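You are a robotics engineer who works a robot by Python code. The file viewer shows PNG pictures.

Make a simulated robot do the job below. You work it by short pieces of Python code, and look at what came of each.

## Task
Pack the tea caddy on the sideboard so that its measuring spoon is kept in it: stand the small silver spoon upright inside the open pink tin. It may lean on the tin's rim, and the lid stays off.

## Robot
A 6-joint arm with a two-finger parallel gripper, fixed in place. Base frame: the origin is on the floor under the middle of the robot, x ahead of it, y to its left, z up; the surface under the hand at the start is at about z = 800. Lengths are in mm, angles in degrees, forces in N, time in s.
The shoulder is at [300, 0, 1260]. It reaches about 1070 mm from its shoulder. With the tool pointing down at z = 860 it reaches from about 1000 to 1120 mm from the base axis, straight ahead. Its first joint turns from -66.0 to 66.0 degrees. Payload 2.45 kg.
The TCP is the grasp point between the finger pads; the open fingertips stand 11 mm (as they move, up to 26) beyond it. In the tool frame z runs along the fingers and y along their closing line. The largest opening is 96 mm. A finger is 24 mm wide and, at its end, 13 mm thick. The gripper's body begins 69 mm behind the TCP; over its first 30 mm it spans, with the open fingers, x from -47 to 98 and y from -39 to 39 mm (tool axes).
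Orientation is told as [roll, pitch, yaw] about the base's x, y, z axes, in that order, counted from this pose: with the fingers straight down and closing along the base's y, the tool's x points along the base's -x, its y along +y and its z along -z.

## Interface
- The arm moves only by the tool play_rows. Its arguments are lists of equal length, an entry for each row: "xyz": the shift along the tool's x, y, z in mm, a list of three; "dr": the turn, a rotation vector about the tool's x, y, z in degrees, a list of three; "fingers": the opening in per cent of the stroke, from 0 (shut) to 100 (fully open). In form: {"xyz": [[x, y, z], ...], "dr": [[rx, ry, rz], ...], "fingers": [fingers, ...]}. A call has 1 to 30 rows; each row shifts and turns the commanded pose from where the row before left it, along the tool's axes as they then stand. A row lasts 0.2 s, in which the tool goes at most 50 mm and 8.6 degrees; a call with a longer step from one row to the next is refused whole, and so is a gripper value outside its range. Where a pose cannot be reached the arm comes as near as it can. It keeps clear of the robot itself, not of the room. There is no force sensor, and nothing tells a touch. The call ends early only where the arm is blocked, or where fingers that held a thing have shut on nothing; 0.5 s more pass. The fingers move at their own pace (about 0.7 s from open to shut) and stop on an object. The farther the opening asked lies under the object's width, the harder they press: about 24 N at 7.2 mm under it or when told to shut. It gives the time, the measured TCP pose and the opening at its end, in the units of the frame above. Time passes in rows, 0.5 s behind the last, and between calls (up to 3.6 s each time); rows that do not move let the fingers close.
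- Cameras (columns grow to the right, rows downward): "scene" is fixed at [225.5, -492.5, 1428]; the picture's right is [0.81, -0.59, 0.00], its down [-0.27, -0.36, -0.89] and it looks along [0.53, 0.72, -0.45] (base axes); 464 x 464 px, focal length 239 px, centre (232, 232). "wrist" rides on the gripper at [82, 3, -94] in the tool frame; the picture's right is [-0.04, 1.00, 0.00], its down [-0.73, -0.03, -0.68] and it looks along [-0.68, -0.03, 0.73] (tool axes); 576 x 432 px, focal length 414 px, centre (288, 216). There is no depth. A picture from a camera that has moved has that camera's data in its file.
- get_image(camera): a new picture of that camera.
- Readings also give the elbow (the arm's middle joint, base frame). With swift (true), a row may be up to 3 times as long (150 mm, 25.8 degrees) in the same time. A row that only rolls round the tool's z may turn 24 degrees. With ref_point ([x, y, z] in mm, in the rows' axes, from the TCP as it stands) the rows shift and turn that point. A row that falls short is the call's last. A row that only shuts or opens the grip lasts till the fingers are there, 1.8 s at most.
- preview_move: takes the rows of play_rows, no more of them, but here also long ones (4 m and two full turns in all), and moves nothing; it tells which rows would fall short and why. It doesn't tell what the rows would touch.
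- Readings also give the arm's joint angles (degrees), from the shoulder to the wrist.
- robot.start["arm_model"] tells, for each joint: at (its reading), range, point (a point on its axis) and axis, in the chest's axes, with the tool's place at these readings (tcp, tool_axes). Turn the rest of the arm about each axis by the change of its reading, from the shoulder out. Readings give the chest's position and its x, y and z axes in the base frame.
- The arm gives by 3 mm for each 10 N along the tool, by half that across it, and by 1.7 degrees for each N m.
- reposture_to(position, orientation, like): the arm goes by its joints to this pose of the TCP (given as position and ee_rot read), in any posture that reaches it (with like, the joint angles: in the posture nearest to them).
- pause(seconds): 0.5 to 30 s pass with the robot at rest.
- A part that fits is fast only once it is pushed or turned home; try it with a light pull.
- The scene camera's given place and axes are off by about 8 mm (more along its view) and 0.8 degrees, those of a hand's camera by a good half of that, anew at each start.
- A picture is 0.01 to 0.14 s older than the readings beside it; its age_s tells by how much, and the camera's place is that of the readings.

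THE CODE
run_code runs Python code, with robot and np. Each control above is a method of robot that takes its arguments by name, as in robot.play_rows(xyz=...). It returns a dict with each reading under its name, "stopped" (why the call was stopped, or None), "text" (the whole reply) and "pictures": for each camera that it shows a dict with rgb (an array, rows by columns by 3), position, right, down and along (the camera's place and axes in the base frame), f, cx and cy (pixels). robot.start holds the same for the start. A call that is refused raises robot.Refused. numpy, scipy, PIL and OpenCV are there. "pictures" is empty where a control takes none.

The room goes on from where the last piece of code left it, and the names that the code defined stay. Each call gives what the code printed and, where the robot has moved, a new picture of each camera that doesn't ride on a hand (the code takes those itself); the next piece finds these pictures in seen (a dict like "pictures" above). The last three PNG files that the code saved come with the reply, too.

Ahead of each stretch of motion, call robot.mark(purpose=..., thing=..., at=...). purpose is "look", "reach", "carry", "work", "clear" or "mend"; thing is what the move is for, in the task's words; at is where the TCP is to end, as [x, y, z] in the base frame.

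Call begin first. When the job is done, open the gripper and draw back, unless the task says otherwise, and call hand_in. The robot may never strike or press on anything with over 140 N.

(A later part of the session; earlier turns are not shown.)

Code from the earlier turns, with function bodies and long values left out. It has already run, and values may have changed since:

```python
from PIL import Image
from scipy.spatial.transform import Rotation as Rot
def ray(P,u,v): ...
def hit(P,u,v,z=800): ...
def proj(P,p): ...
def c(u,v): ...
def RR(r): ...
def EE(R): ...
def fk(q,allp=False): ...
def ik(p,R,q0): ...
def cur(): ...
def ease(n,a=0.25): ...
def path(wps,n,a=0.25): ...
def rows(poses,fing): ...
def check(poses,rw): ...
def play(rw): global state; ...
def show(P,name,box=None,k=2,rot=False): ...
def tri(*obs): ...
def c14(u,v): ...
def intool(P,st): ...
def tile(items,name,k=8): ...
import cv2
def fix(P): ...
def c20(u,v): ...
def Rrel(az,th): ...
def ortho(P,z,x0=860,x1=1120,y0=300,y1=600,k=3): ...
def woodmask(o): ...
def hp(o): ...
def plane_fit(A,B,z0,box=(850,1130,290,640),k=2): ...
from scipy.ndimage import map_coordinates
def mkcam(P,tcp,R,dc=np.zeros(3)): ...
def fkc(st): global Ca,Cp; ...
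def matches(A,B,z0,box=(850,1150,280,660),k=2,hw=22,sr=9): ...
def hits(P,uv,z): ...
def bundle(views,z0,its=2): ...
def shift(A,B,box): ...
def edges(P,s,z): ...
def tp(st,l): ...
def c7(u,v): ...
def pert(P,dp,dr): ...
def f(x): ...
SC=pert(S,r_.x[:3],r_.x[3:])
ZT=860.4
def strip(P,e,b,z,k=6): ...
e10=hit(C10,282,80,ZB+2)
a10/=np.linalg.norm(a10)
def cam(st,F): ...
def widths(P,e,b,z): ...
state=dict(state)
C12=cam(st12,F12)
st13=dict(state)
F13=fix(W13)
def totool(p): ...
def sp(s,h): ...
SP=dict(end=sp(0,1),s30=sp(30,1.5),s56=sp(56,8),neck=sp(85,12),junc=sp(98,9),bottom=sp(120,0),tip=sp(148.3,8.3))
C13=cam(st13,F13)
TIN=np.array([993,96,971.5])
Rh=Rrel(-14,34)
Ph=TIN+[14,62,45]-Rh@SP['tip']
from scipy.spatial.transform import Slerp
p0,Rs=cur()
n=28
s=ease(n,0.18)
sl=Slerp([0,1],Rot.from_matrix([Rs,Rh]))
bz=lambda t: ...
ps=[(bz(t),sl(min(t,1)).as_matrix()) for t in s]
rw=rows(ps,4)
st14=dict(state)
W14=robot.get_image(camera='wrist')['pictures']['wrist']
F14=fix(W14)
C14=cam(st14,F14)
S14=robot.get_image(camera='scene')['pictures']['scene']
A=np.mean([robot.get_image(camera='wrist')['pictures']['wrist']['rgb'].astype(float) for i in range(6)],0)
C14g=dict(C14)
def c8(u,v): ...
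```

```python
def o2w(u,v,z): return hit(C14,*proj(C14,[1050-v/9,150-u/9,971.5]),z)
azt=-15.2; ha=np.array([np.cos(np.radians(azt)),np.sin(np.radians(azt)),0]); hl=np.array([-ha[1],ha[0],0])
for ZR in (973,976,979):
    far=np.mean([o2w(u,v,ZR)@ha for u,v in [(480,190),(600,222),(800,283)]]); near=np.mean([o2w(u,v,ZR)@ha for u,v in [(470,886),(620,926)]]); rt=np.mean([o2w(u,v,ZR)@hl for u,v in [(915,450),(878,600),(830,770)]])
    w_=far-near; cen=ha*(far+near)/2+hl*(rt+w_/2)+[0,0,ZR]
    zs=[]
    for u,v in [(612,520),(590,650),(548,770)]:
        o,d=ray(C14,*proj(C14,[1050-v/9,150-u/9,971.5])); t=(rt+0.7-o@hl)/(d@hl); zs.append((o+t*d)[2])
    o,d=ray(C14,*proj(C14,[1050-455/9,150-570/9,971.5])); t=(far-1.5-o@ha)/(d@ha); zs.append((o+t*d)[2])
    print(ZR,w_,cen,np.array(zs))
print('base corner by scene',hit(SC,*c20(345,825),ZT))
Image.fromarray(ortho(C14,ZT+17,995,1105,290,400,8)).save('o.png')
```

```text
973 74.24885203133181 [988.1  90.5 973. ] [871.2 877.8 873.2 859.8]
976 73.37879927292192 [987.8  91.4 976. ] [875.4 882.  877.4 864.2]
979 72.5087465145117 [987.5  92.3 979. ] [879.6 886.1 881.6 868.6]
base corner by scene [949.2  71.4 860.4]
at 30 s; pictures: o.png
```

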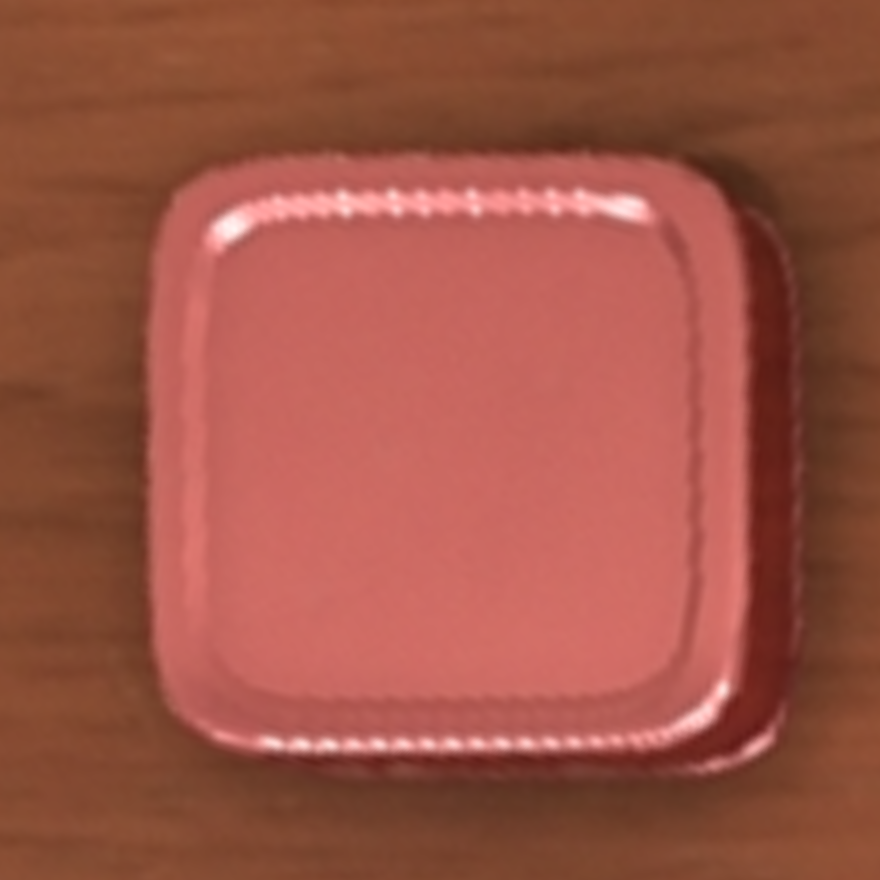

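```python
TIN=np.array([987.8,91.4,976.]); ZR=976
under=np.array([sp(s,h) for s,h in [(0,0),(20,0.3),(30,1.2),(40,3.3),(50,5.8),(60,7.8),(75,10),(85,10.5)]])
def final(th,zt,gap=2.0):
    R=Rrel(azt,th); U=under@R.T; tipv=R@SP['tip']; z0=zt-tipv[2]
    a_rim=np.interp(ZR,(U[:,2]+z0)[::-1],(U@ha)[::-1]); a0=35.3-gap-a_rim
    P=TIN*[1,1,0]+a0*ha+[0,0,z0]
    nr=R.T@(TIN-35.3*ha-P)
    return P,R,dict(tip_a=round(a0+tipv@ha,1),nearrim_tool=nr.round(1),clear=round(-12-nr[0],1),fingertip_a=round(a0+(R@[12,0,26])@ha,1))
for zt in (862,870,877):
    for th in (42,46,50,54): print(zt,th,final(th,zt)[0],final(th,zt)[2])
```

```text
862 42 [989.5  90.9 958.4] {'tip_a': np.float64(1.8), 'nearrim_tool': array([-11.8,  -0. , -39.3]), 'clear': np.float64(-0.2), 'fingertip_a': np.float64(29.1)}
862 46 [987.5  91.5 958.2] {'tip_a': np.float64(-7.0), 'nearrim_tool': array([-12.8,  -0. , -37.1]), 'clear': np.float64(0.8), 'fingertip_a': np.float64(26.4)}
862 50 [985.   92.2 957.5] {'tip_a': np.float64(-16.3), 'nearrim_tool': array([-12.9,  -0. , -35. ]), 'clear': np.float64(0.9), 'fingertip_a': np.float64(23.0)}
862 54 [981.8  93.  956.3] {'tip_a': np.float64(-26.3), 'nearrim_tool': array([-12.,  -0., -33.]), 'clear': np.float64(-0.0), 'fingertip_a': np.float64(18.8)}
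870 42 [993.   90.  966.4] {'tip_a': np.float64(5.4), 'nearrim_tool': array([-20.1,   0. , -36.6]), 'clear': np.float64(8.1), 'fingertip_a': np.float64(32.7)}
870 46 [991.2  90.5 966.2] {'tip_a': np.float64(-3.1), 'nearrim_tool': array([-21.2,  -0. , -34. ]), 'clear': np.float64(9.2), 'fingertip_a': np.float64(30.3)}
870 50 [989.   91.1 965.5] {'tip_a': np.float64(-12.2), 'nearrim_tool': array([-21.2,  -0. , -31.5]), 'clear': np.float64(9.2), 'fingertip_a': np.float64(27.1)}
870 54 [986.1  91.9 964.3] {'tip_a': np.float64(-21.8), 'nearrim_tool': array([-20.3,  -0. , -29.1]), 'clear': np.float64(8.3), 'fingertip_a': np.float64(23.2)}
877 42 [996.2  89.1 973.4] {'tip_a': np.float64(8.7), 'nearrim_tool': array([-27.5,  -0. , -34.4]), 'clear': np.float64(15.5), 'fingertip_a': np.float64(36.1)}
877 46 [995.   89.4 973.2] {'tip_a': np.float64(0.8), 'nearrim_tool': array([-28.8,  -0. , -31.7]), 'clear': np.float64(16.8), 'fingertip_a': np.float64(34.2)}
877 50 [993.2  89.9 972.5] {'tip_a': np.float64(-7.8), 'nearrim_tool': array([-29.1,  -0. , -29. ]), 'clear': np.float64(17.1), 'fingertip_a': np.float64(31.5)}
877 54 [990.8  90.6 971.3] {'tip_a': np.float64(-16.9), 'nearrim_tool': array([-28.4,  -0. , -26.4]), 'clear': np.float64(16.4), 'fingertip_a': np.float64(28.1)}
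at 30 s; pictures: none, as the robot has not moved
```

```python
def bytip(a,l,z,th):
    R=Rrel(azt,th); return TIN*[1,1,0]+a*ha+l*hl+[0,0,z]-R@SP['tip'],R
state=dict(state); state['position']=C14['tcp'].tolist(); state['ee_rot']=EE(C14['R']).tolist()
ps=path([bytip(0,22,1010,35),bytip(0,2,985,37),bytip(-1,0,935,41)],10,a=0.3); rw=rows(ps,4); check(ps,rw)
print([np.round([(P+Q@SP['tip']-TIN)@v for v in (ha,hl,np.array([0,0,1]))]).tolist() for P,Q in ps])
robot.mark(purpose='carry',thing='small silver spoon',at=ps[-1][0].tolist())
r=play(rw); st15=dict(state)
W15=robot.get_image(camera='wrist')['pictures']['wrist']; F15=fix(W15); C15=cam(st15,F15); print(C15['tcp'],EE(C15['R']))
def overlay(P,name,k=2,gam=0.7,zs=(976,)):
    im=cv2.resize((255*(P['rgb']/255.)**gam).astype(np.uint8),None,fx=k,fy=k,interpolation=cv2.INTER_CUBIC)
    for z in zs:
        for t in np.arange(0,360,3):
            c_,s_=np.cos(np.radians(t)),np.sin(np.radians(t)); rr=36.7/(abs(c_)**7+abs(s_)**7)**(1/7)
            uv=proj(P,TIN*[1,1,0]+[0,0,z]+rr*(c_*ha+s_*hl))*k; cv2.circle(im,(int(uv[0]),int(uv[1])),1,(0,255,255),-1)
    Image.fromarray(im).save(name)
overlay(C15,'w.png',zs=(976,872))
S15=robot.get_image(camera='scene')['pictures']['scene']; show(S15,'s.png',(230,150,340,260),8)
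```

```text
[ 991.7  154.4 1112.6] [ -0.2  55.8 165.9] [ -21.2   37.     0.   109.8  -28.6  -95.7 -161.4] 0.0 5.0 0.1
[ 988.2  142.1 1111.7] [ -0.1  55.7 165.5] [ -20.2   36.4    0.   111.   -28.2  -96.2 -162. ] 0.0 12.8 0.4
[ 984.3  127.2 1109.1] [ -0.   55.4 165.1] [ -19.    35.6    0.   112.2  -27.5  -96.7 -162.6] 0.0 15.6 0.6
[ 982.   114.1 1105. ] [  0.   54.9 164.8] [ -17.8   35.     0.   113.1  -26.7  -97.2 -163.1] 0.0 14.0 0.6
[ 980.6  101.5 1093.6] [  0.   54.  164.7] [ -16.4   33.9    0.   113.5  -25.4  -97.2 -163.4] 0.0 17.0 0.9
[ 980.2   95.2 1078.8] [ -0.   52.8 164.8] [ -15.6   32.8    0.   113.4  -24.3  -96.9 -163.3] 0.0 16.1 1.2
[ 980.9   93.5 1064. ] [ -0.   51.5 164.8] [ -15.2   31.9    0.   112.7  -23.5  -96.6 -162.8] 0.0 14.9 1.3
[ 982.6   92.5 1048.4] [ -0.   50.3 164.8] [ -14.9   31.1    0.   111.7  -22.8  -96.2 -162.3] 0.0 15.8 1.3
[ 984.4   92.1 1036.1] [ -0.   49.3 164.8] [ -14.7   30.6    0.   110.8  -22.4  -95.7 -161.8] 0.0 12.4 0.9
[ 985.2   92.1 1031.4] [  0.   49.  164.8] [ -14.7   30.3    0.   110.5  -22.2  -95.5 -161.6] 0.0 4.7 0.3
every row is in reach
[[0.0, 62.0, 41.0], [-0.0, 49.0, 40.0], [-0.0, 34.0, 37.0], [0.0, 20.0, 33.0], [1.0, 8.0, 22.0], [-0.0, 2.0, 7.0], [-1.0, 0.0, -8.0], [-2.0, -0.0, -24.0], [-1.0, -0.0, -36.0], [-1.0, 0.0, -41.0]]
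time_s: 32.8
position: [986.7, 92.7, 1033.0]
ee_rot: [-0.3, 48.9, 164.5]
finger_gap: 9.1
joint angles: [-14.7, 30.4, 0.0, 110.8, -22.1, -95.8, -161.5]
elbow: [552.2, 65.1, 895.4]
joints allow a turn about the tool's z of: [330.0, -10.0]
chest position: [303.1, -0.5, 1258.7]
chest axes: [[1.0, 0.0, -0.0019], [0.0, 1.0, -0.0003], [0.0019, 0.0003, 1.0]]
[ 986.5   92.5 1032.2] [ -0.2  48.9 164.6]
at 33 s; pictures: scene, w.png, s.png
```

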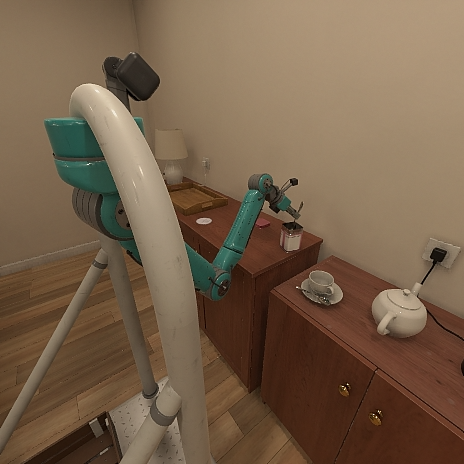

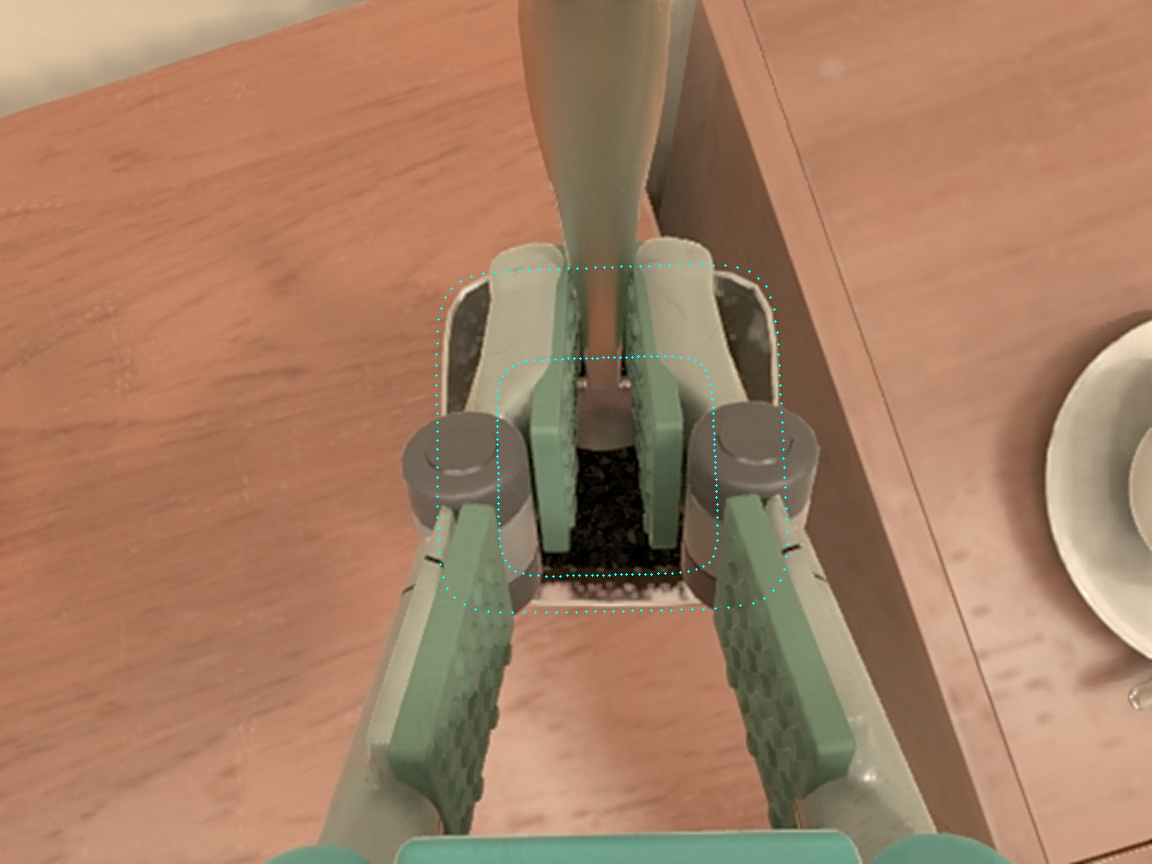

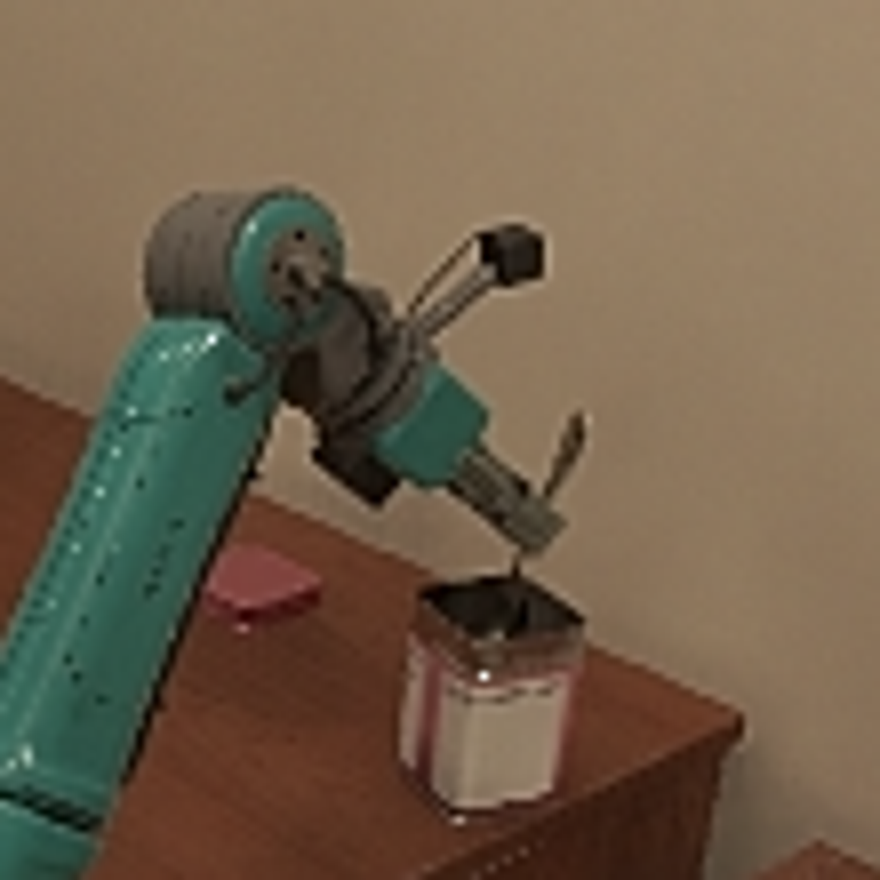

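```python
def avgw(n=6): return np.mean([robot.get_image(camera='wrist')['pictures']['wrist']['rgb'].astype(float) for i in range(n)],0)
A15=avgw(); C15g=dict(C15); C15g['rgb']=(255*np.clip(A15/140,0,1)**0.55).astype(np.uint8)
show(C15g,'a.png',(255,185,355,315),8)
def tinf(p): return np.array([(p-TIN)@ha,(p-TIN)@hl,p[2]])
print('cam',tinf(C15['position']))
for n_,(u,v) in dict(near=(305,302.7),left=(221.5,195),right=(389.5,195),farR=(362,135.5)).items(): print(n_,tinf(hit(C15,u,v,975)))
for v in (282,284,286,288):
    o,d=ray(C15,305,v); t=(-35.5-(o-TIN)@ha)/(d@ha); print(v,(o+t*d)[2])
```

```text
cam [ -16.6    1.9 1151.2]
near [-35.6   0.8 975. ]
left [ 11.   35.6 975. ]
right [  8.9 -36.6 975. ]
farR [ 35.4 -26.  975. ]
282 830.680781872358
284 854.5076333578959
286 875.0187285000245
288 892.8611748182304
at 33 s; pictures: a.png
```

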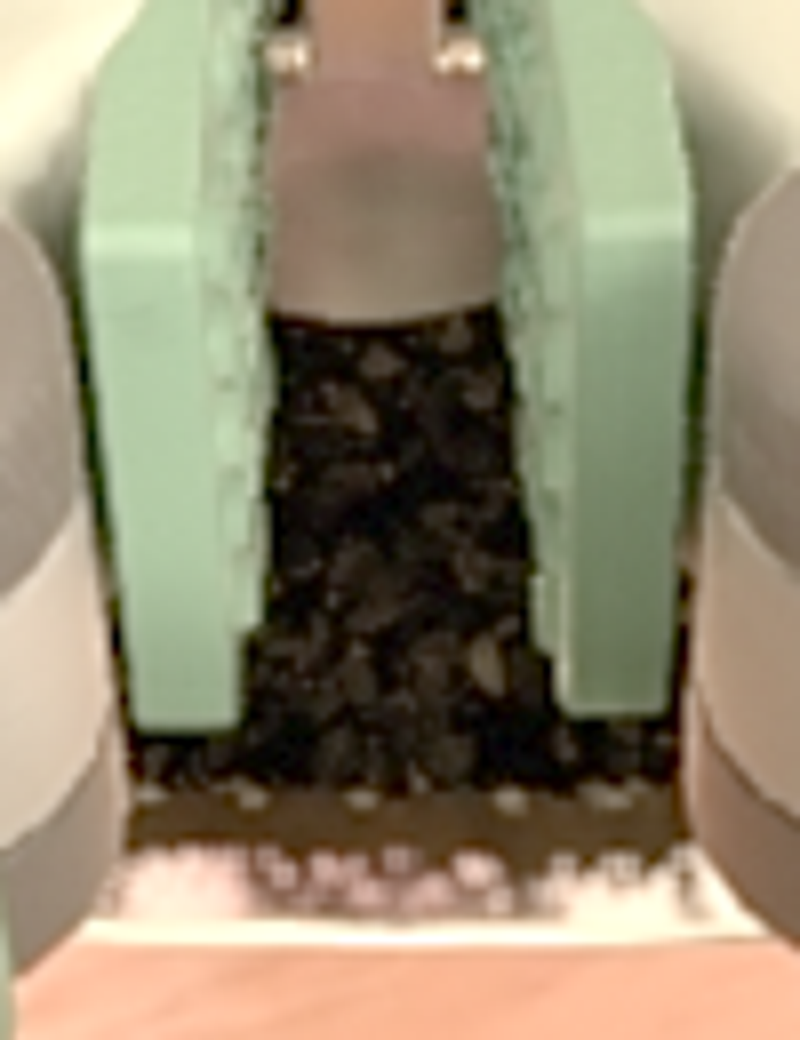

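```python
TIN=TIN+0.5*ha-0.5*hl; TIN[2]=ZR=975
state=dict(state); state['position']=(C15['tcp']*.5+ps[-1][0]*.5).tolist(); state['ee_rot']=EE(ps[-1][1]).tolist()
ps=path([bytip(-6.5,0,879.5,48)],7,a=0.4); rw=rows(ps,4)
robot.mark(purpose='carry',thing='small silver spoon',at=ps[-1][0].tolist())
r=play(rw); st16=dict(state)
W16=robot.get_image(camera='wrist')['pictures']['wrist']; F16=fix(W16); C16=cam(st16,F16); print(ps[-1][0],C16['tcp'],EE(C16['R']),tinf(C16['tcp']+C16['R']@SP['tip']))
overlay(C16,'w.png',zs=(975,870))
A16=avgw(); C16g=dict(C16); C16g['rgb']=(255*np.clip(A16/140,0,1)**0.55).astype(np.uint8); show(C16g,'a.png',(255,185,355,315),8)
S16=robot.get_image(camera='scene')['pictures']['scene']; show(S16,'s.png',(230,160,340,270),8)
```

```text
time_s: 34.5
position: [990.1, 91.6, 975.3]
ee_rot: [-0.1, 42.1, 164.6]
finger_gap: 9.1
joint angles: [-13.4, 29.0, 0.0, 106.0, -18.9, -96.1, -159.9]
elbow: [544.3, 59.3, 890.3]
joints allow a turn about the tool's z of: [330.0, -10.0]
chest position: [303.1, -0.5, 1258.6]
chest axes: [[1.0, 0.0, -0.0019], [0.0, 1.0, -0.0003], [0.0019, 0.0003, 1.0]]
[991.6  89.9 975.4] [990.2  90.4 974.8] [  0.   42.2 164.7] [ -7.6   0.2 878.9]
at 35 s; pictures: scene, w.png, a.png, s.png
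```

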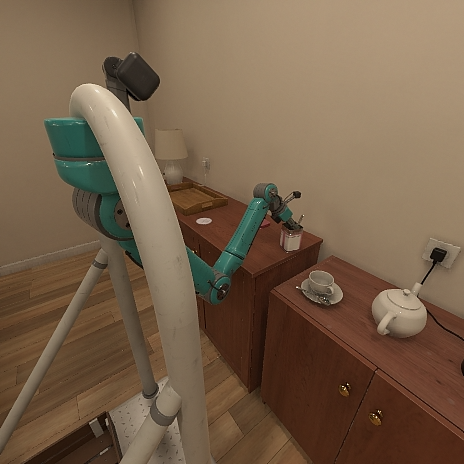

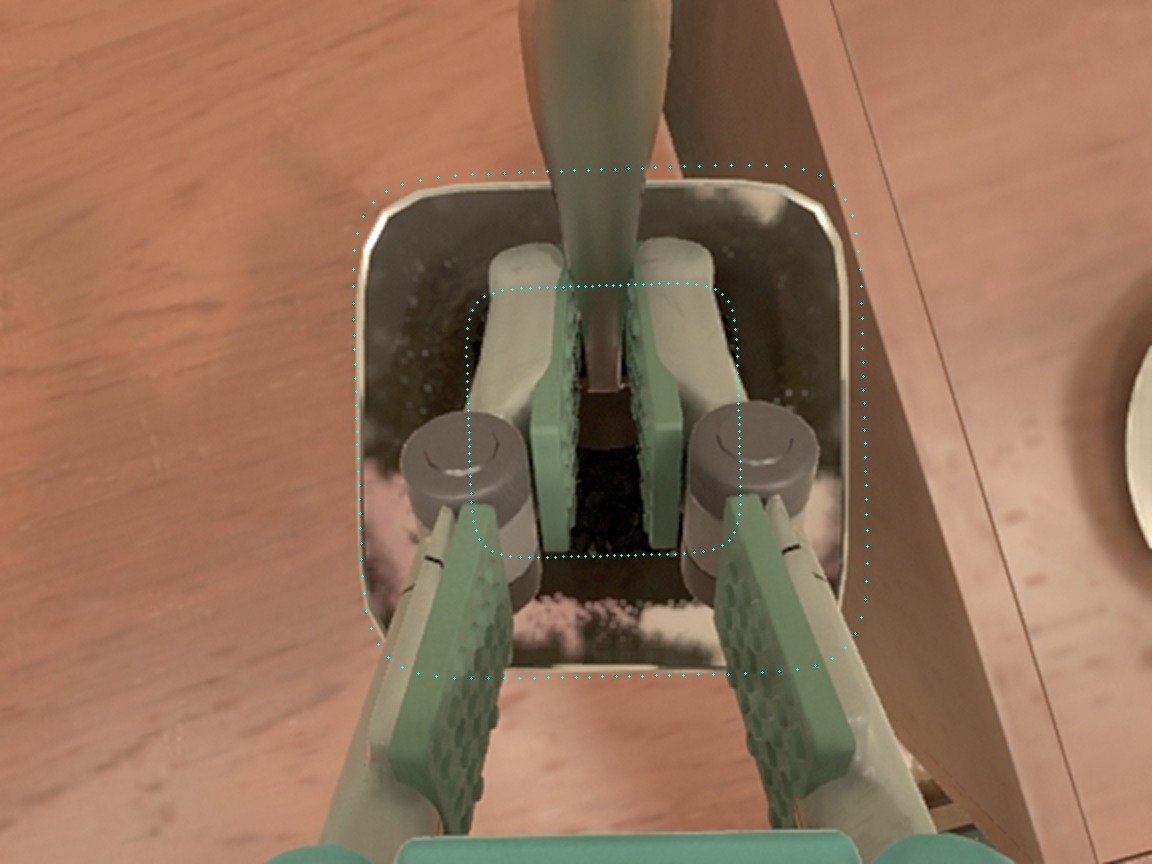

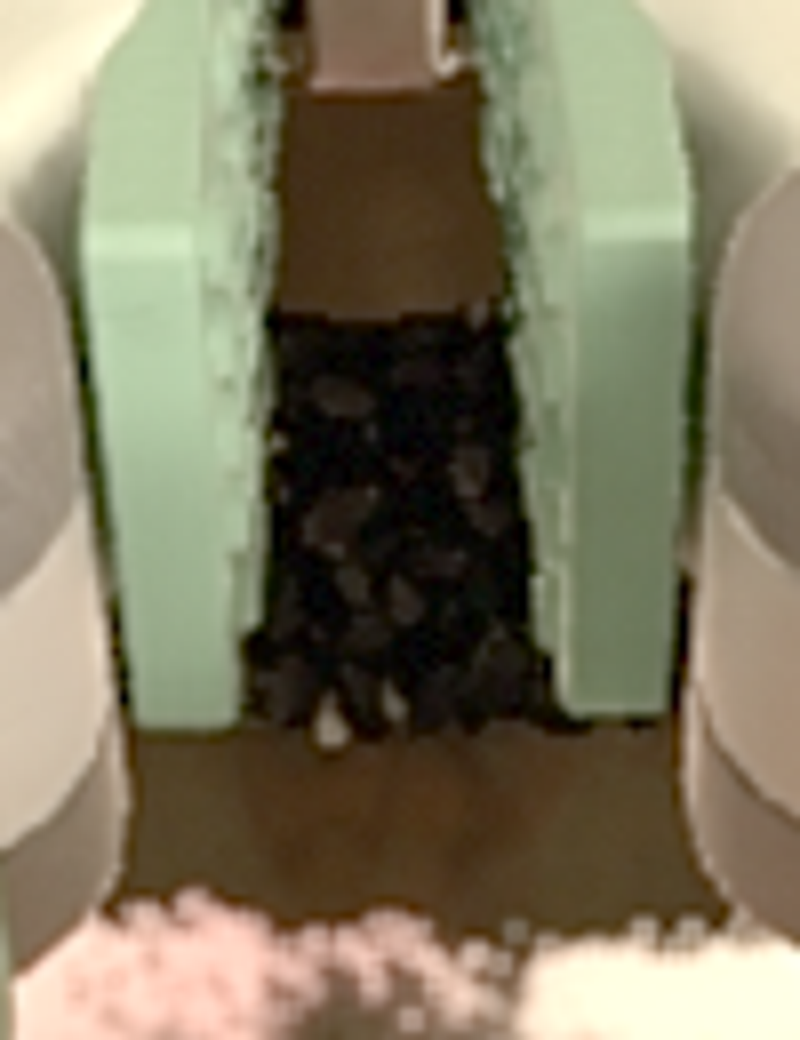

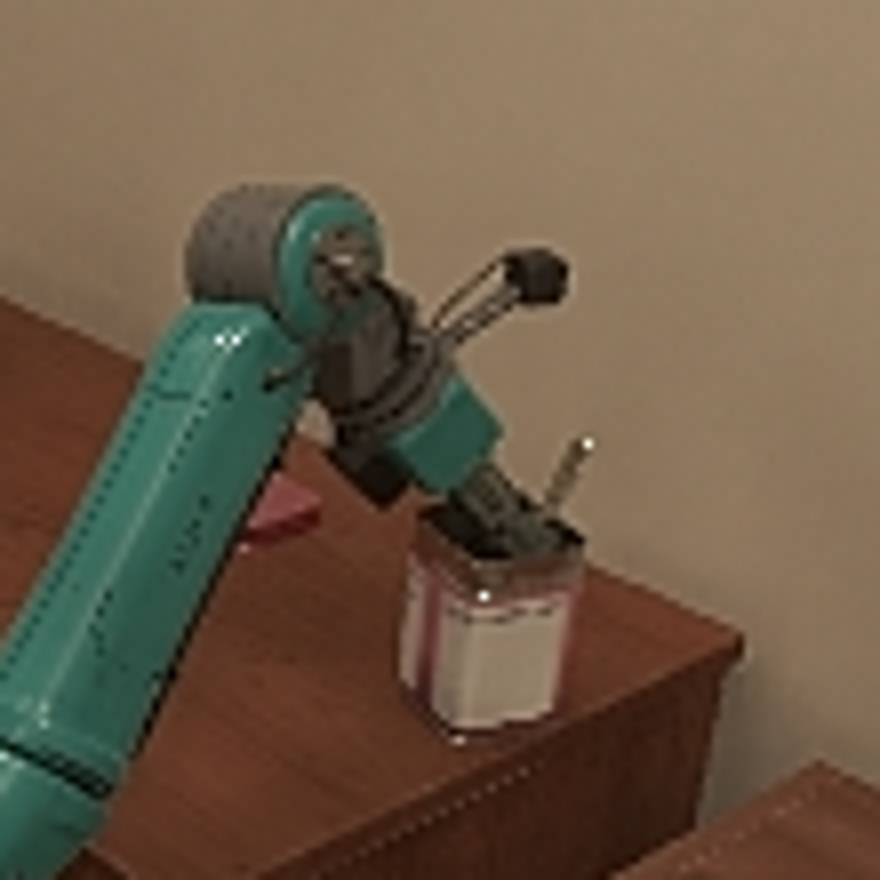

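```python
for z in (968,971,974):
    print(z,'15',[tinf(hit(C15,u,v,z))[i].round(1) for u,v,i in [(305,302.7,0),(221.5,195,1),(389.5,195,1)]],'16',[tinf(hit(C16,u,v,z))[i].round(1) for u,v,i in [(305,336,0),(178.5,195,1),(425,195,1),(335,90,0)]])
pairs=[((255+345/8,185+400/8),(255+343/8,185+398/8)),((255+375/8,185+570/8),(255+335/8,185+520/8))]
best=[]
def tortho(P,A,z):
    a,l=np.meshgrid(np.arange(-12,-33,-.25),np.arange(7,-7,-.25),indexing='ij'); pts=TIN*[1,1,0]+a[...,None]*ha+l[...,None]*hl+[0,0,z]
    q=pts-P['position']; d=q@P['along']; g=map_coordinates(A.mean(2),[P['cy']+P['f']*(q@P['down'])/d-.5,P['cx']+P['f']*(q@P['right'])/d-.5],order=1)
    return np.sqrt(np.minimum(g,25))
Image.fromarray((np.hstack([tortho(C15,A15,878),tortho(C16,A16,878)])*50).astype(np.uint8)).resize((1120,840),Image.BICUBIC).save('o.png')
for th in (48,):
    for zt in (872,875,878): print(zt,final(th,zt))
tile([(W15,(250,0,345,130)),(W16,(250,0,345,130))],'b.png',6)
```

```text
968 15 [np.float64(-36.8), np.float64(37.4), np.float64(-37.6)] 16 [np.float64(-38.2), np.float64(38.6), np.float64(-36.8), np.float64(36.8)]
971 15 [np.float64(-36.5), np.float64(36.8), np.float64(-37.0)] 16 [np.float64(-37.3), np.float64(37.7), np.float64(-35.9), np.float64(36.0)]
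974 15 [np.float64(-36.2), np.float64(36.3), np.float64(-36.3)] 16 [np.float64(-36.3), np.float64(36.8), np.float64(-35.0), np.float64(35.2)]
872 (array([992.2,  89.7, 967.9]), array([[ 0.7, -0.3,  0.6],
       [-0.2, -1. , -0.2],
       [ 0.7,  0. , -0.7]]), {'tip_a': np.float64(-5.8), 'nearrim_tool': array([-24.6,  -0. , -31.7]), 'clear': np.float64(12.6), 'fingertip_a': np.float64(30.5)})
875 (array([993.9,  89.2, 970.9]), array([[ 0.7, -0.3,  0.6],
       [-0.2, -1. , -0.2],
       [ 0.7,  0. , -0.7]]), {'tip_a': np.float64(-4.0), 'nearrim_tool': array([-28. ,  -0. , -30.7]), 'clear': np.float64(16.0), 'fingertip_a': np.float64(32.3)})
878 (array([995.8,  88.7, 973.9]), array([[ 0.7, -0.3,  0.6],
       [-0.2, -1. , -0.2],
       [ 0.7,  0. , -0.7]]), {'tip_a': np.float64(-2.2), 'nearrim_tool': array([-31.4,  -0. , -29.7]), 'clear': np.float64(19.4), 'fingertip_a': np.float64(34.2)})
at 35 s; pictures: o.png, b.png
```

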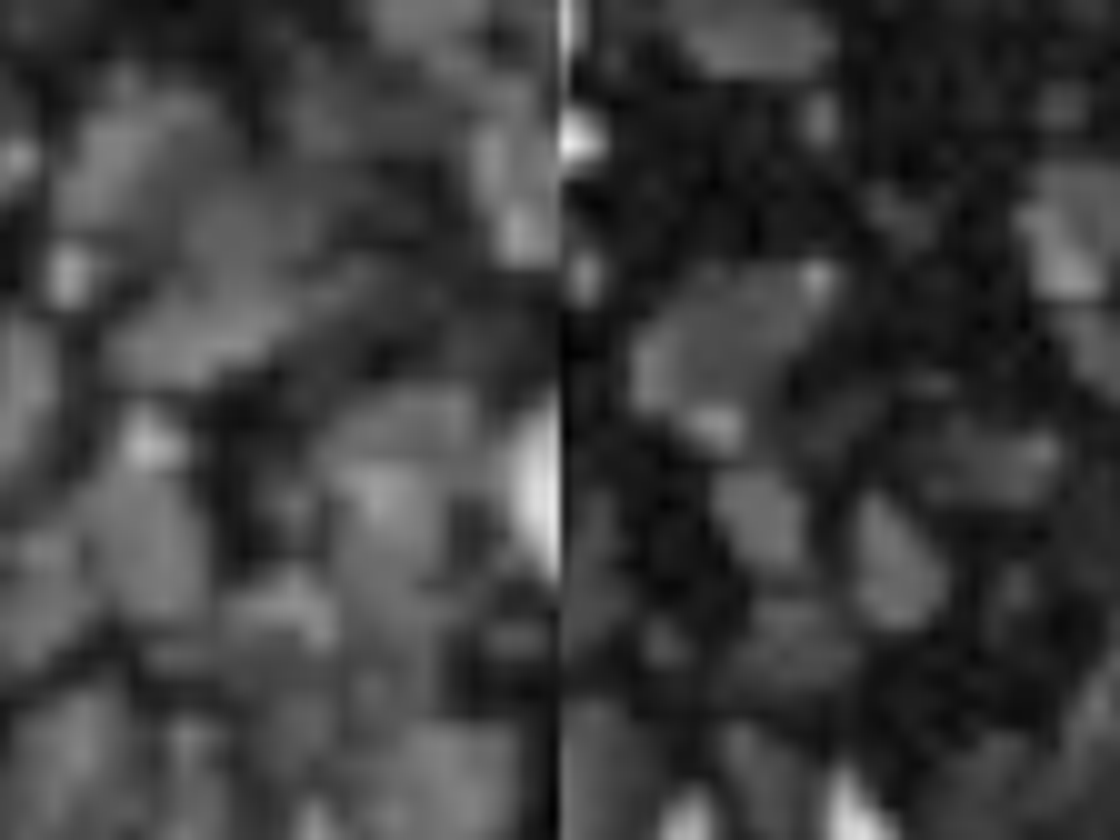

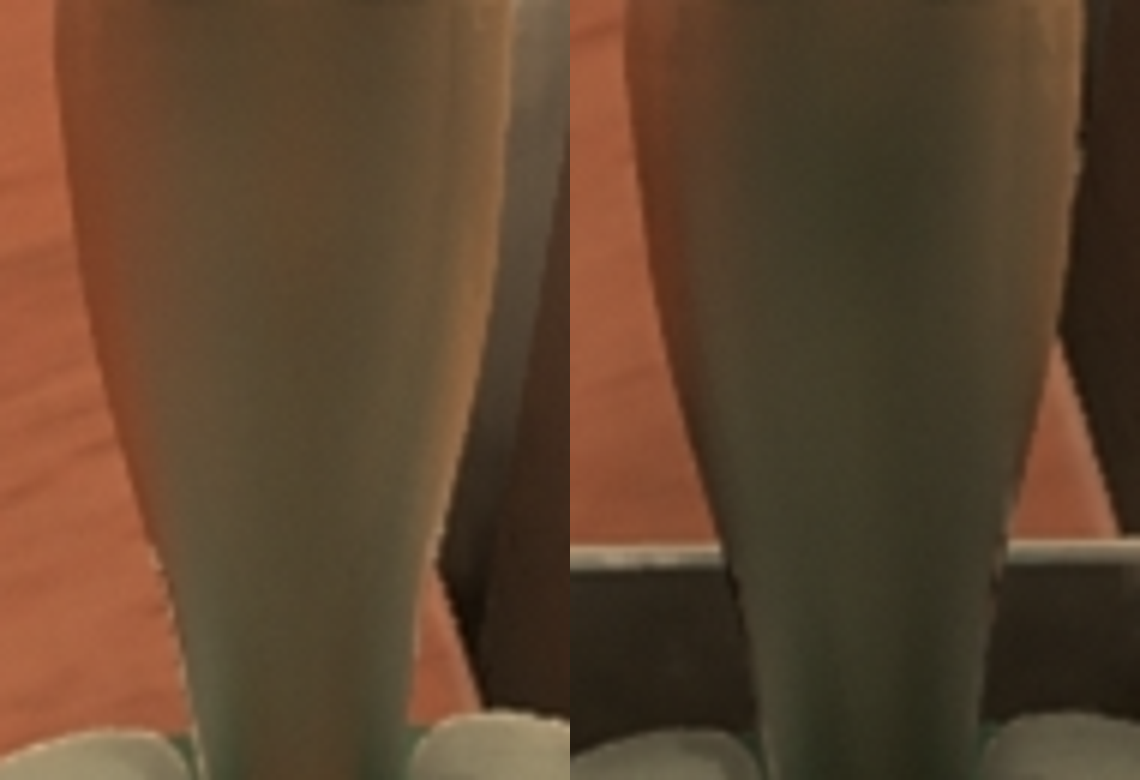

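```python
p,R=cur(); tgt=p+2.0*ha+0.5*hl+[0,0,-5]
robot.mark(purpose='carry',thing='small silver spoon',at=tgt.tolist())
r=play(rows(path([(tgt,R)],3,a=0.3),4)); st17=dict(state)
W17=robot.get_image(camera='wrist')['pictures']['wrist']; F17=fix(W17); C17=cam(st17,F17); print(C17['tcp'],EE(C17['R']),tinf(C17['tcp']+C17['R']@SP['tip']))
overlay(C17,'w.png',zs=(972,))
A17=avgw(); C17g=dict(C17); C17g['rgb']=(255*np.clip(A17/140,0,1)**0.55).astype(np.uint8)
tile([(C16g,(255,175,355,295)),(C17g,(255,175,355,295))],'a.png',7)
tile([(W16,(250,0,345,130)),(W17,(250,0,345,130))],'b.png',6)
```

```text
time_s: 35.7
position: [993.4, 90.8, 969.6]
ee_rot: [-0.1, 42.1, 164.6]
finger_gap: 9.1
joint angles: [-13.4, 28.9, 0.0, 105.4, -18.8, -95.4, -159.7]
elbow: [543.3, 58.2, 890.0]
joints allow a turn about the tool's z of: [330.0, -10.0]
chest position: [303.1, -0.5, 1258.6]
chest axes: [[1.0, 0.0, -0.0019], [0.0, 1.0, -0.0003], [0.0019, 0.0003, 1.0]]
[993.   90.3 970.2] [  0.   42.1 164.7] [ -5.    0.8 874.3]
at 37 s; pictures: scene, w.png, a.png, b.png
```

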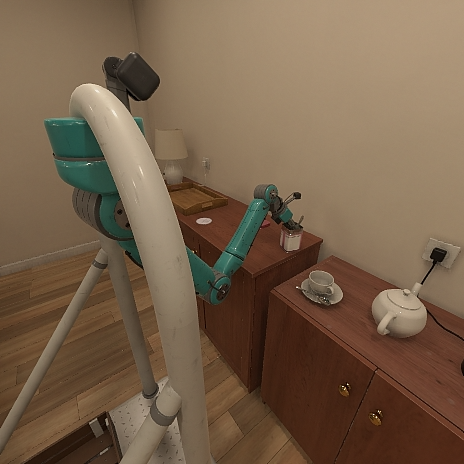

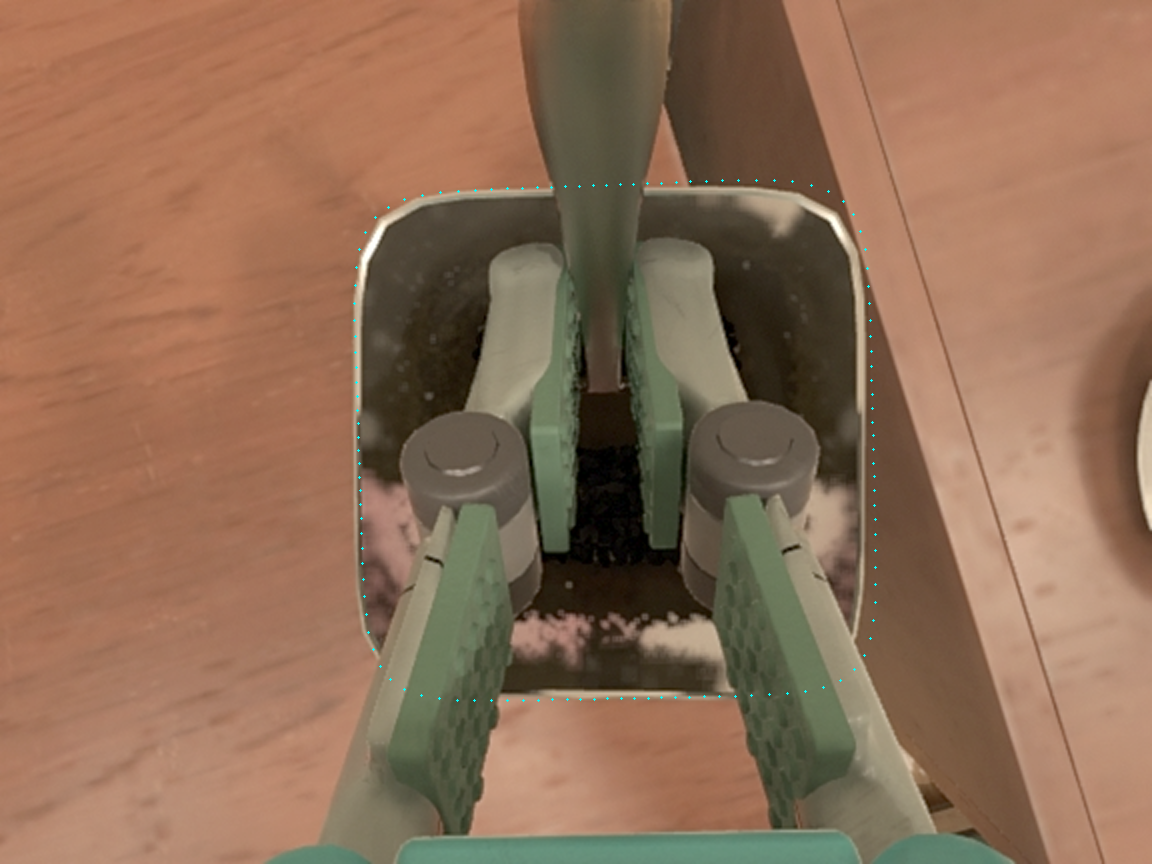

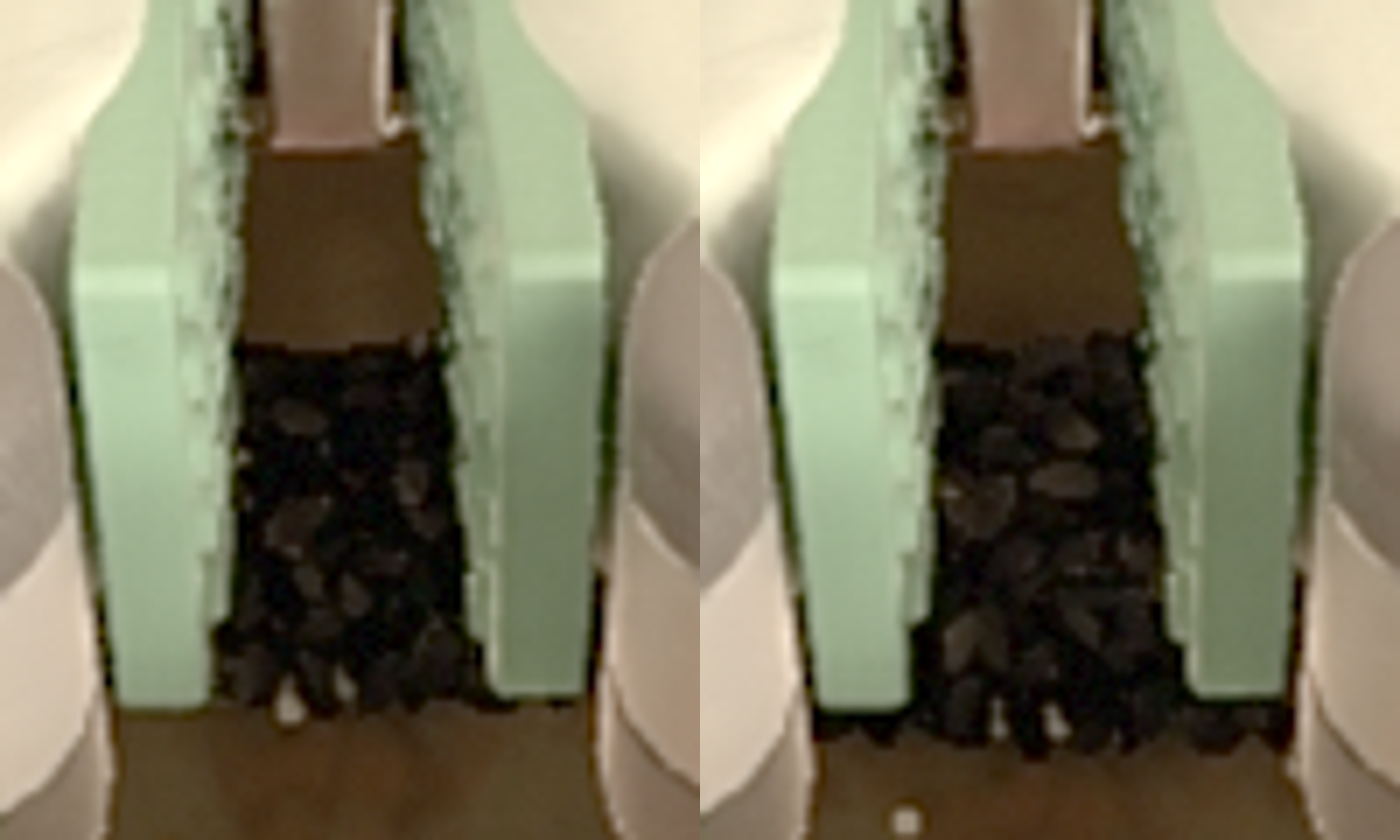

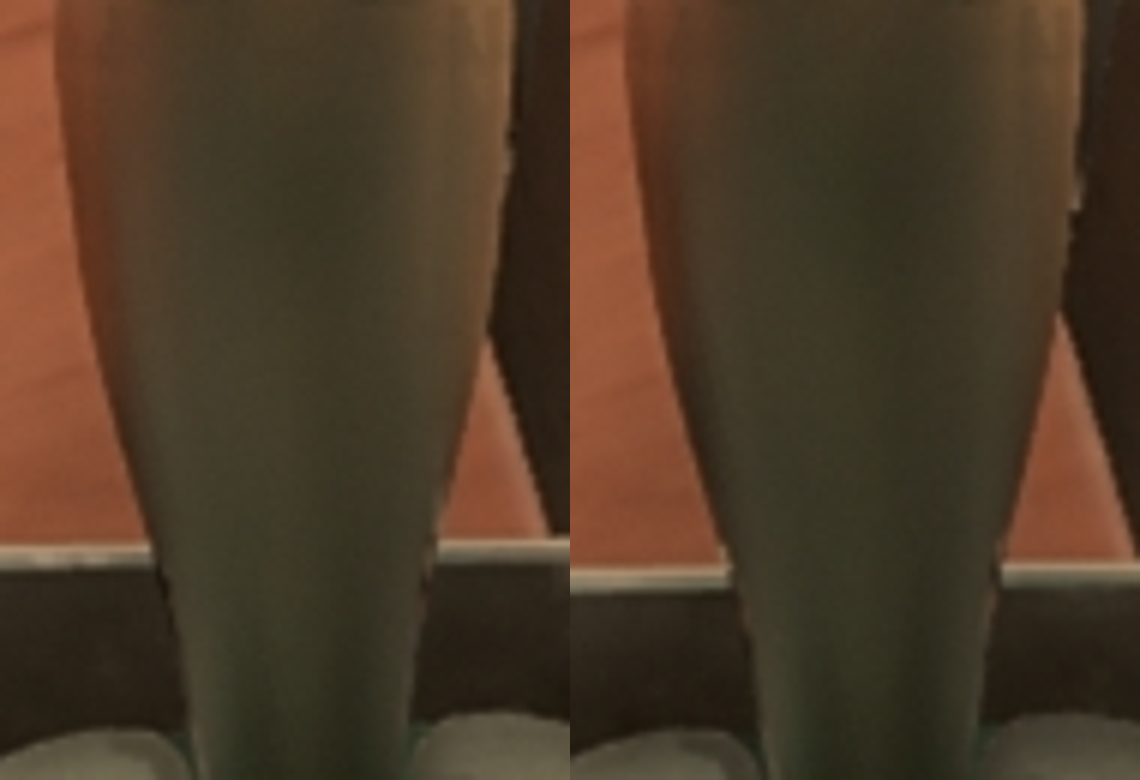

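```python
print([tinf(hit(C17,u,v,972))[i].round(1) for u,v,i in [(305,345,0),(181,195,1),(428.5,195,1),(335,97,0)]])
TIN=TIN-0.4*ha+0.7*hl; TIN[2]=ZR=972
for zt in (874.3,866): print(zt,final(47.9,zt)[0],final(47.9,zt)[2])
Pf,Rf,info=final(47.9,866,gap=2.0); p,R=cur(); tgt=p+(Pf-C17['tcp']); print(tinf(tgt)-tinf(p))
robot.mark(purpose='carry',thing='small silver spoon',at=Pf.tolist())
r=play(rows(path([(tgt,R)],4,a=0.3),4)); st18=dict(state)
W18=robot.get_image(camera='wrist')['pictures']['wrist']; F18=fix(W18); C18=cam(st18,F18); print(C18['tcp'],EE(C18['R']),tinf(C18['tcp']+C18['R']@SP['tip']))
overlay(C18,'w.png',zs=(972,))
A18=avgw(); C18g=dict(C18); C18g['rgb']=(255*np.clip(A18/140,0,1)**0.55).astype(np.uint8)
tile([(C17g,(255,175,355,295)),(C18g,(255,175,355,295))],'a.png',7)
S18=robot.get_image(camera='scene')['pictures']['scene']; show(S18,'s.png',(230,160,340,270),8)
```

```text
[np.float64(-35.4), np.float64(36.0), np.float64(-34.6), np.float64(35.1)]
874.3 [995.2  89.6 970.2] {'tip_a': np.float64(-2.4), 'nearrim_tool': array([-30.6,  -0. , -30. ]), 'clear': np.float64(18.6), 'fingertip_a': np.float64(33.8)}
866 [990.4  90.9 961.9] {'tip_a': np.float64(-7.3), 'nearrim_tool': array([-21.3,  -0. , -32.8]), 'clear': np.float64(9.3), 'fingertip_a': np.float64(28.9)}
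[-2.6 -0.1 -8.3]
time_s: 38.2
position: [989.8, 91.2, 962.7]
ee_rot: [-0.1, 42.2, 164.6]
finger_gap: 9.1
joint angles: [-13.4, 28.0, 0.0, 105.7, -18.9, -94.7, -159.5]
elbow: [539.3, 57.8, 886.8]
joints allow a turn about the tool's z of: [330.0, -10.0]
chest position: [303.0, -0.5, 1258.7]
chest axes: [[1.0, 0.0, -0.0019], [0.0, 1.0, -0.0003], [0.0019, 0.0003, 1.0]]
[989.1  90.6 962.8] [ -0.1  42.3 164.6] [ -8.2  -0.5 866.8]
at 40 s; pictures: scene, w.png, a.png, s.png
```

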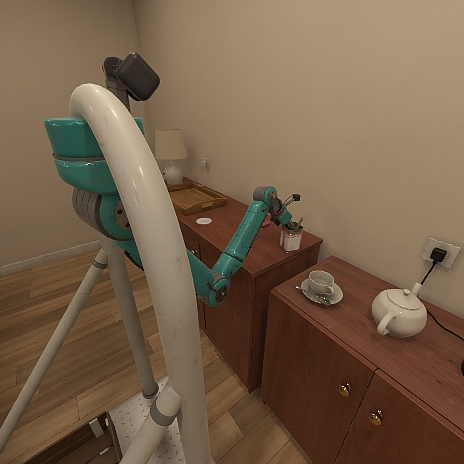

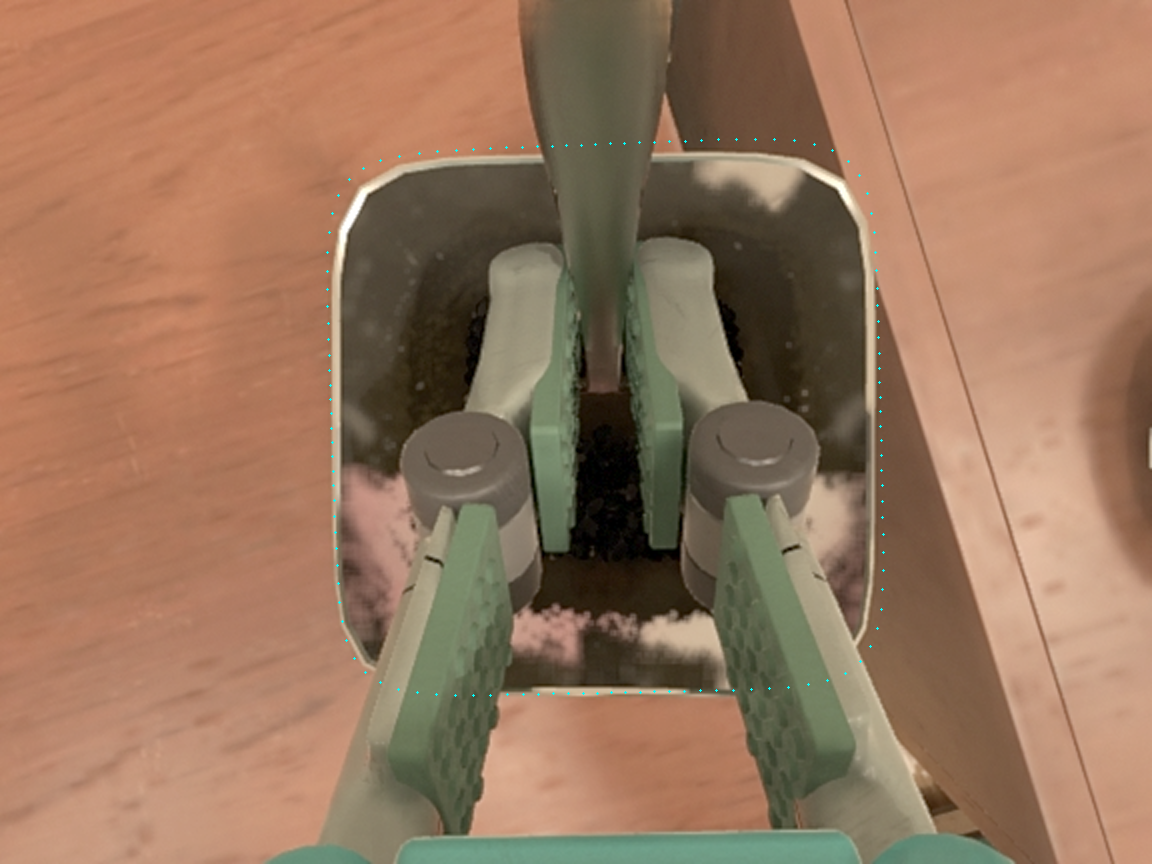

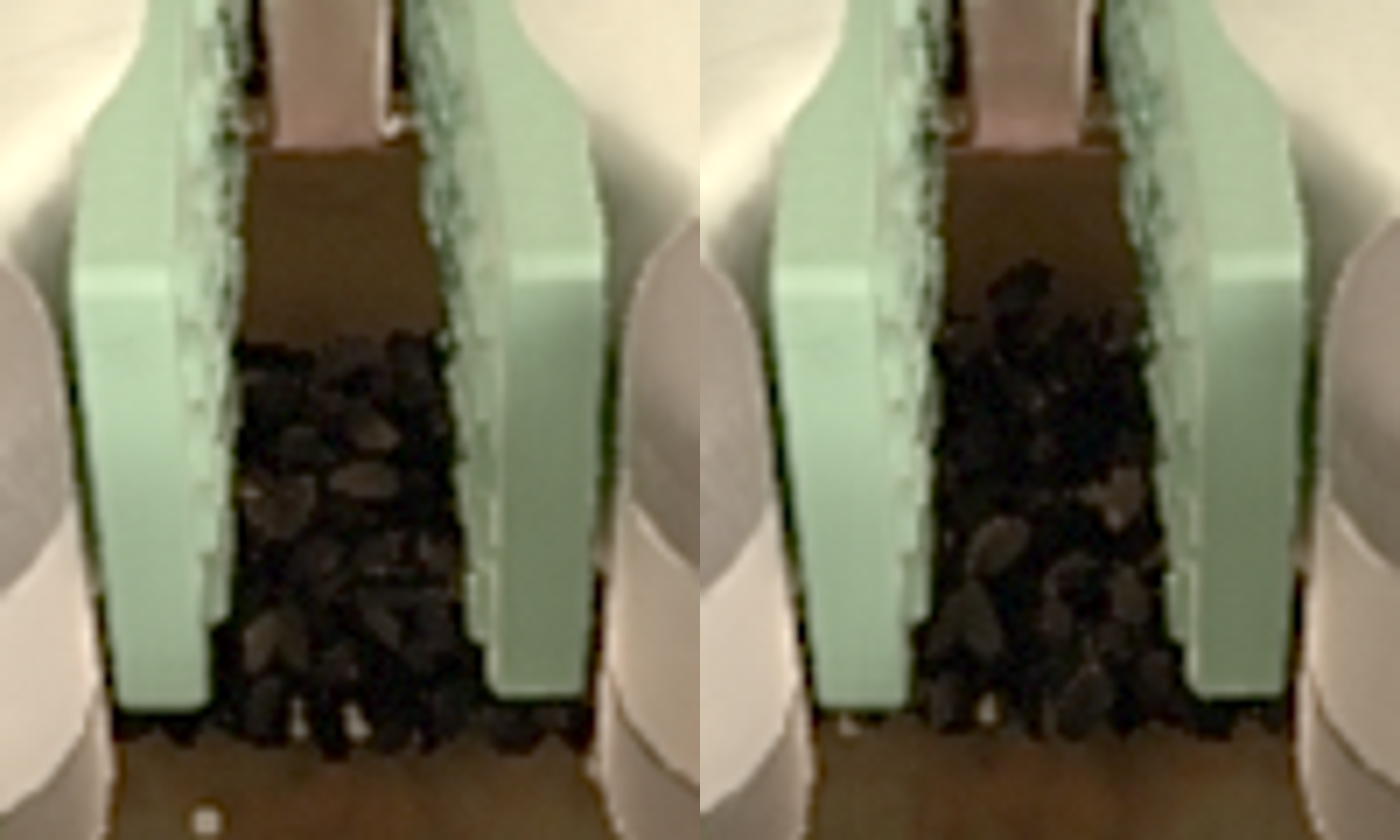

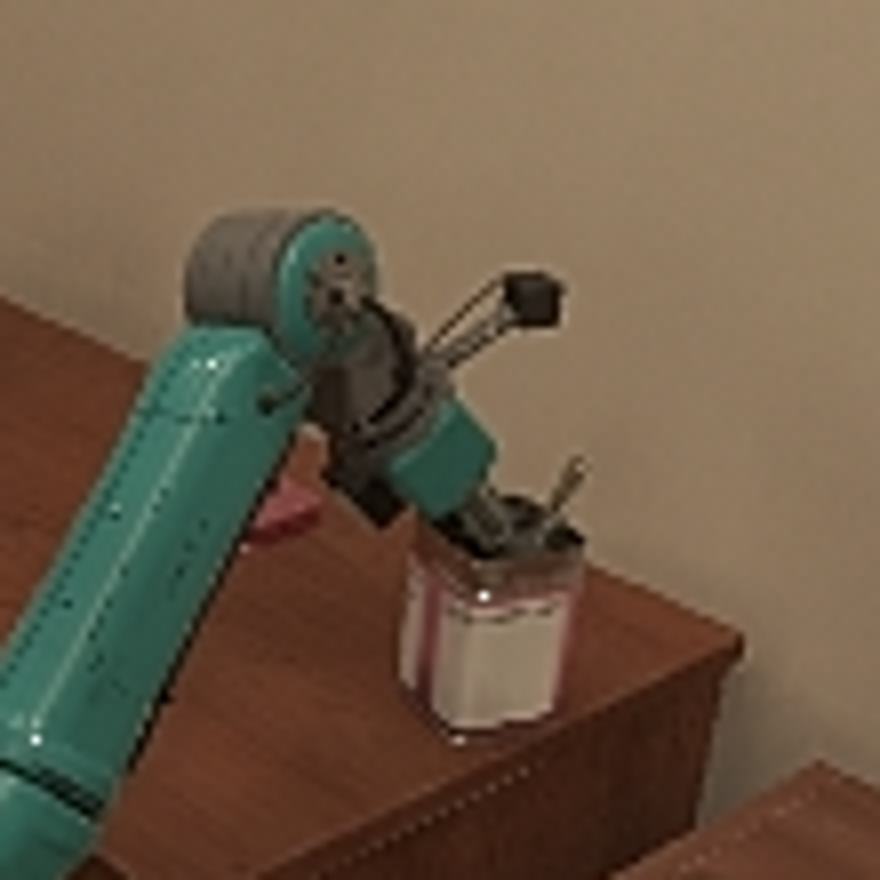

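```python
robot.mark(purpose='clear',thing='small silver spoon',at=C18['tcp'].tolist())
r=play(dict(xyz=[[0,0,0]],dr=[[0,0,0]],fingers=[18])); st19=dict(state)
W19=robot.get_image(camera='wrist')['pictures']['wrist']; F19=fix(W19); C19=cam(st19,F19)
overlay(C19,'w.png',zs=())
S19=robot.get_image(camera='scene')['pictures']['scene']; show(S19,'s.png',(230,160,340,270),8)
```

```text
time_s: 40.8
position: [990.1, 92.4, 961.5]
ee_rot: [-0.3, 41.7, 164.4]
finger_gap: 17.1
joint angles: [-13.4, 28.1, 0.0, 105.4, -18.6, -95.0, -159.4]
elbow: [538.3, 57.2, 889.0]
joints allow a turn about the tool's z of: [330.0, -10.0]
chest position: [303.1, -0.5, 1258.7]
chest axes: [[1.0, 0.0, -0.0019], [0.0, 1.0, -0.0003], [0.0019, 0.0003, 1.0]]
at 41 s; pictures: scene, w.png, s.png
```

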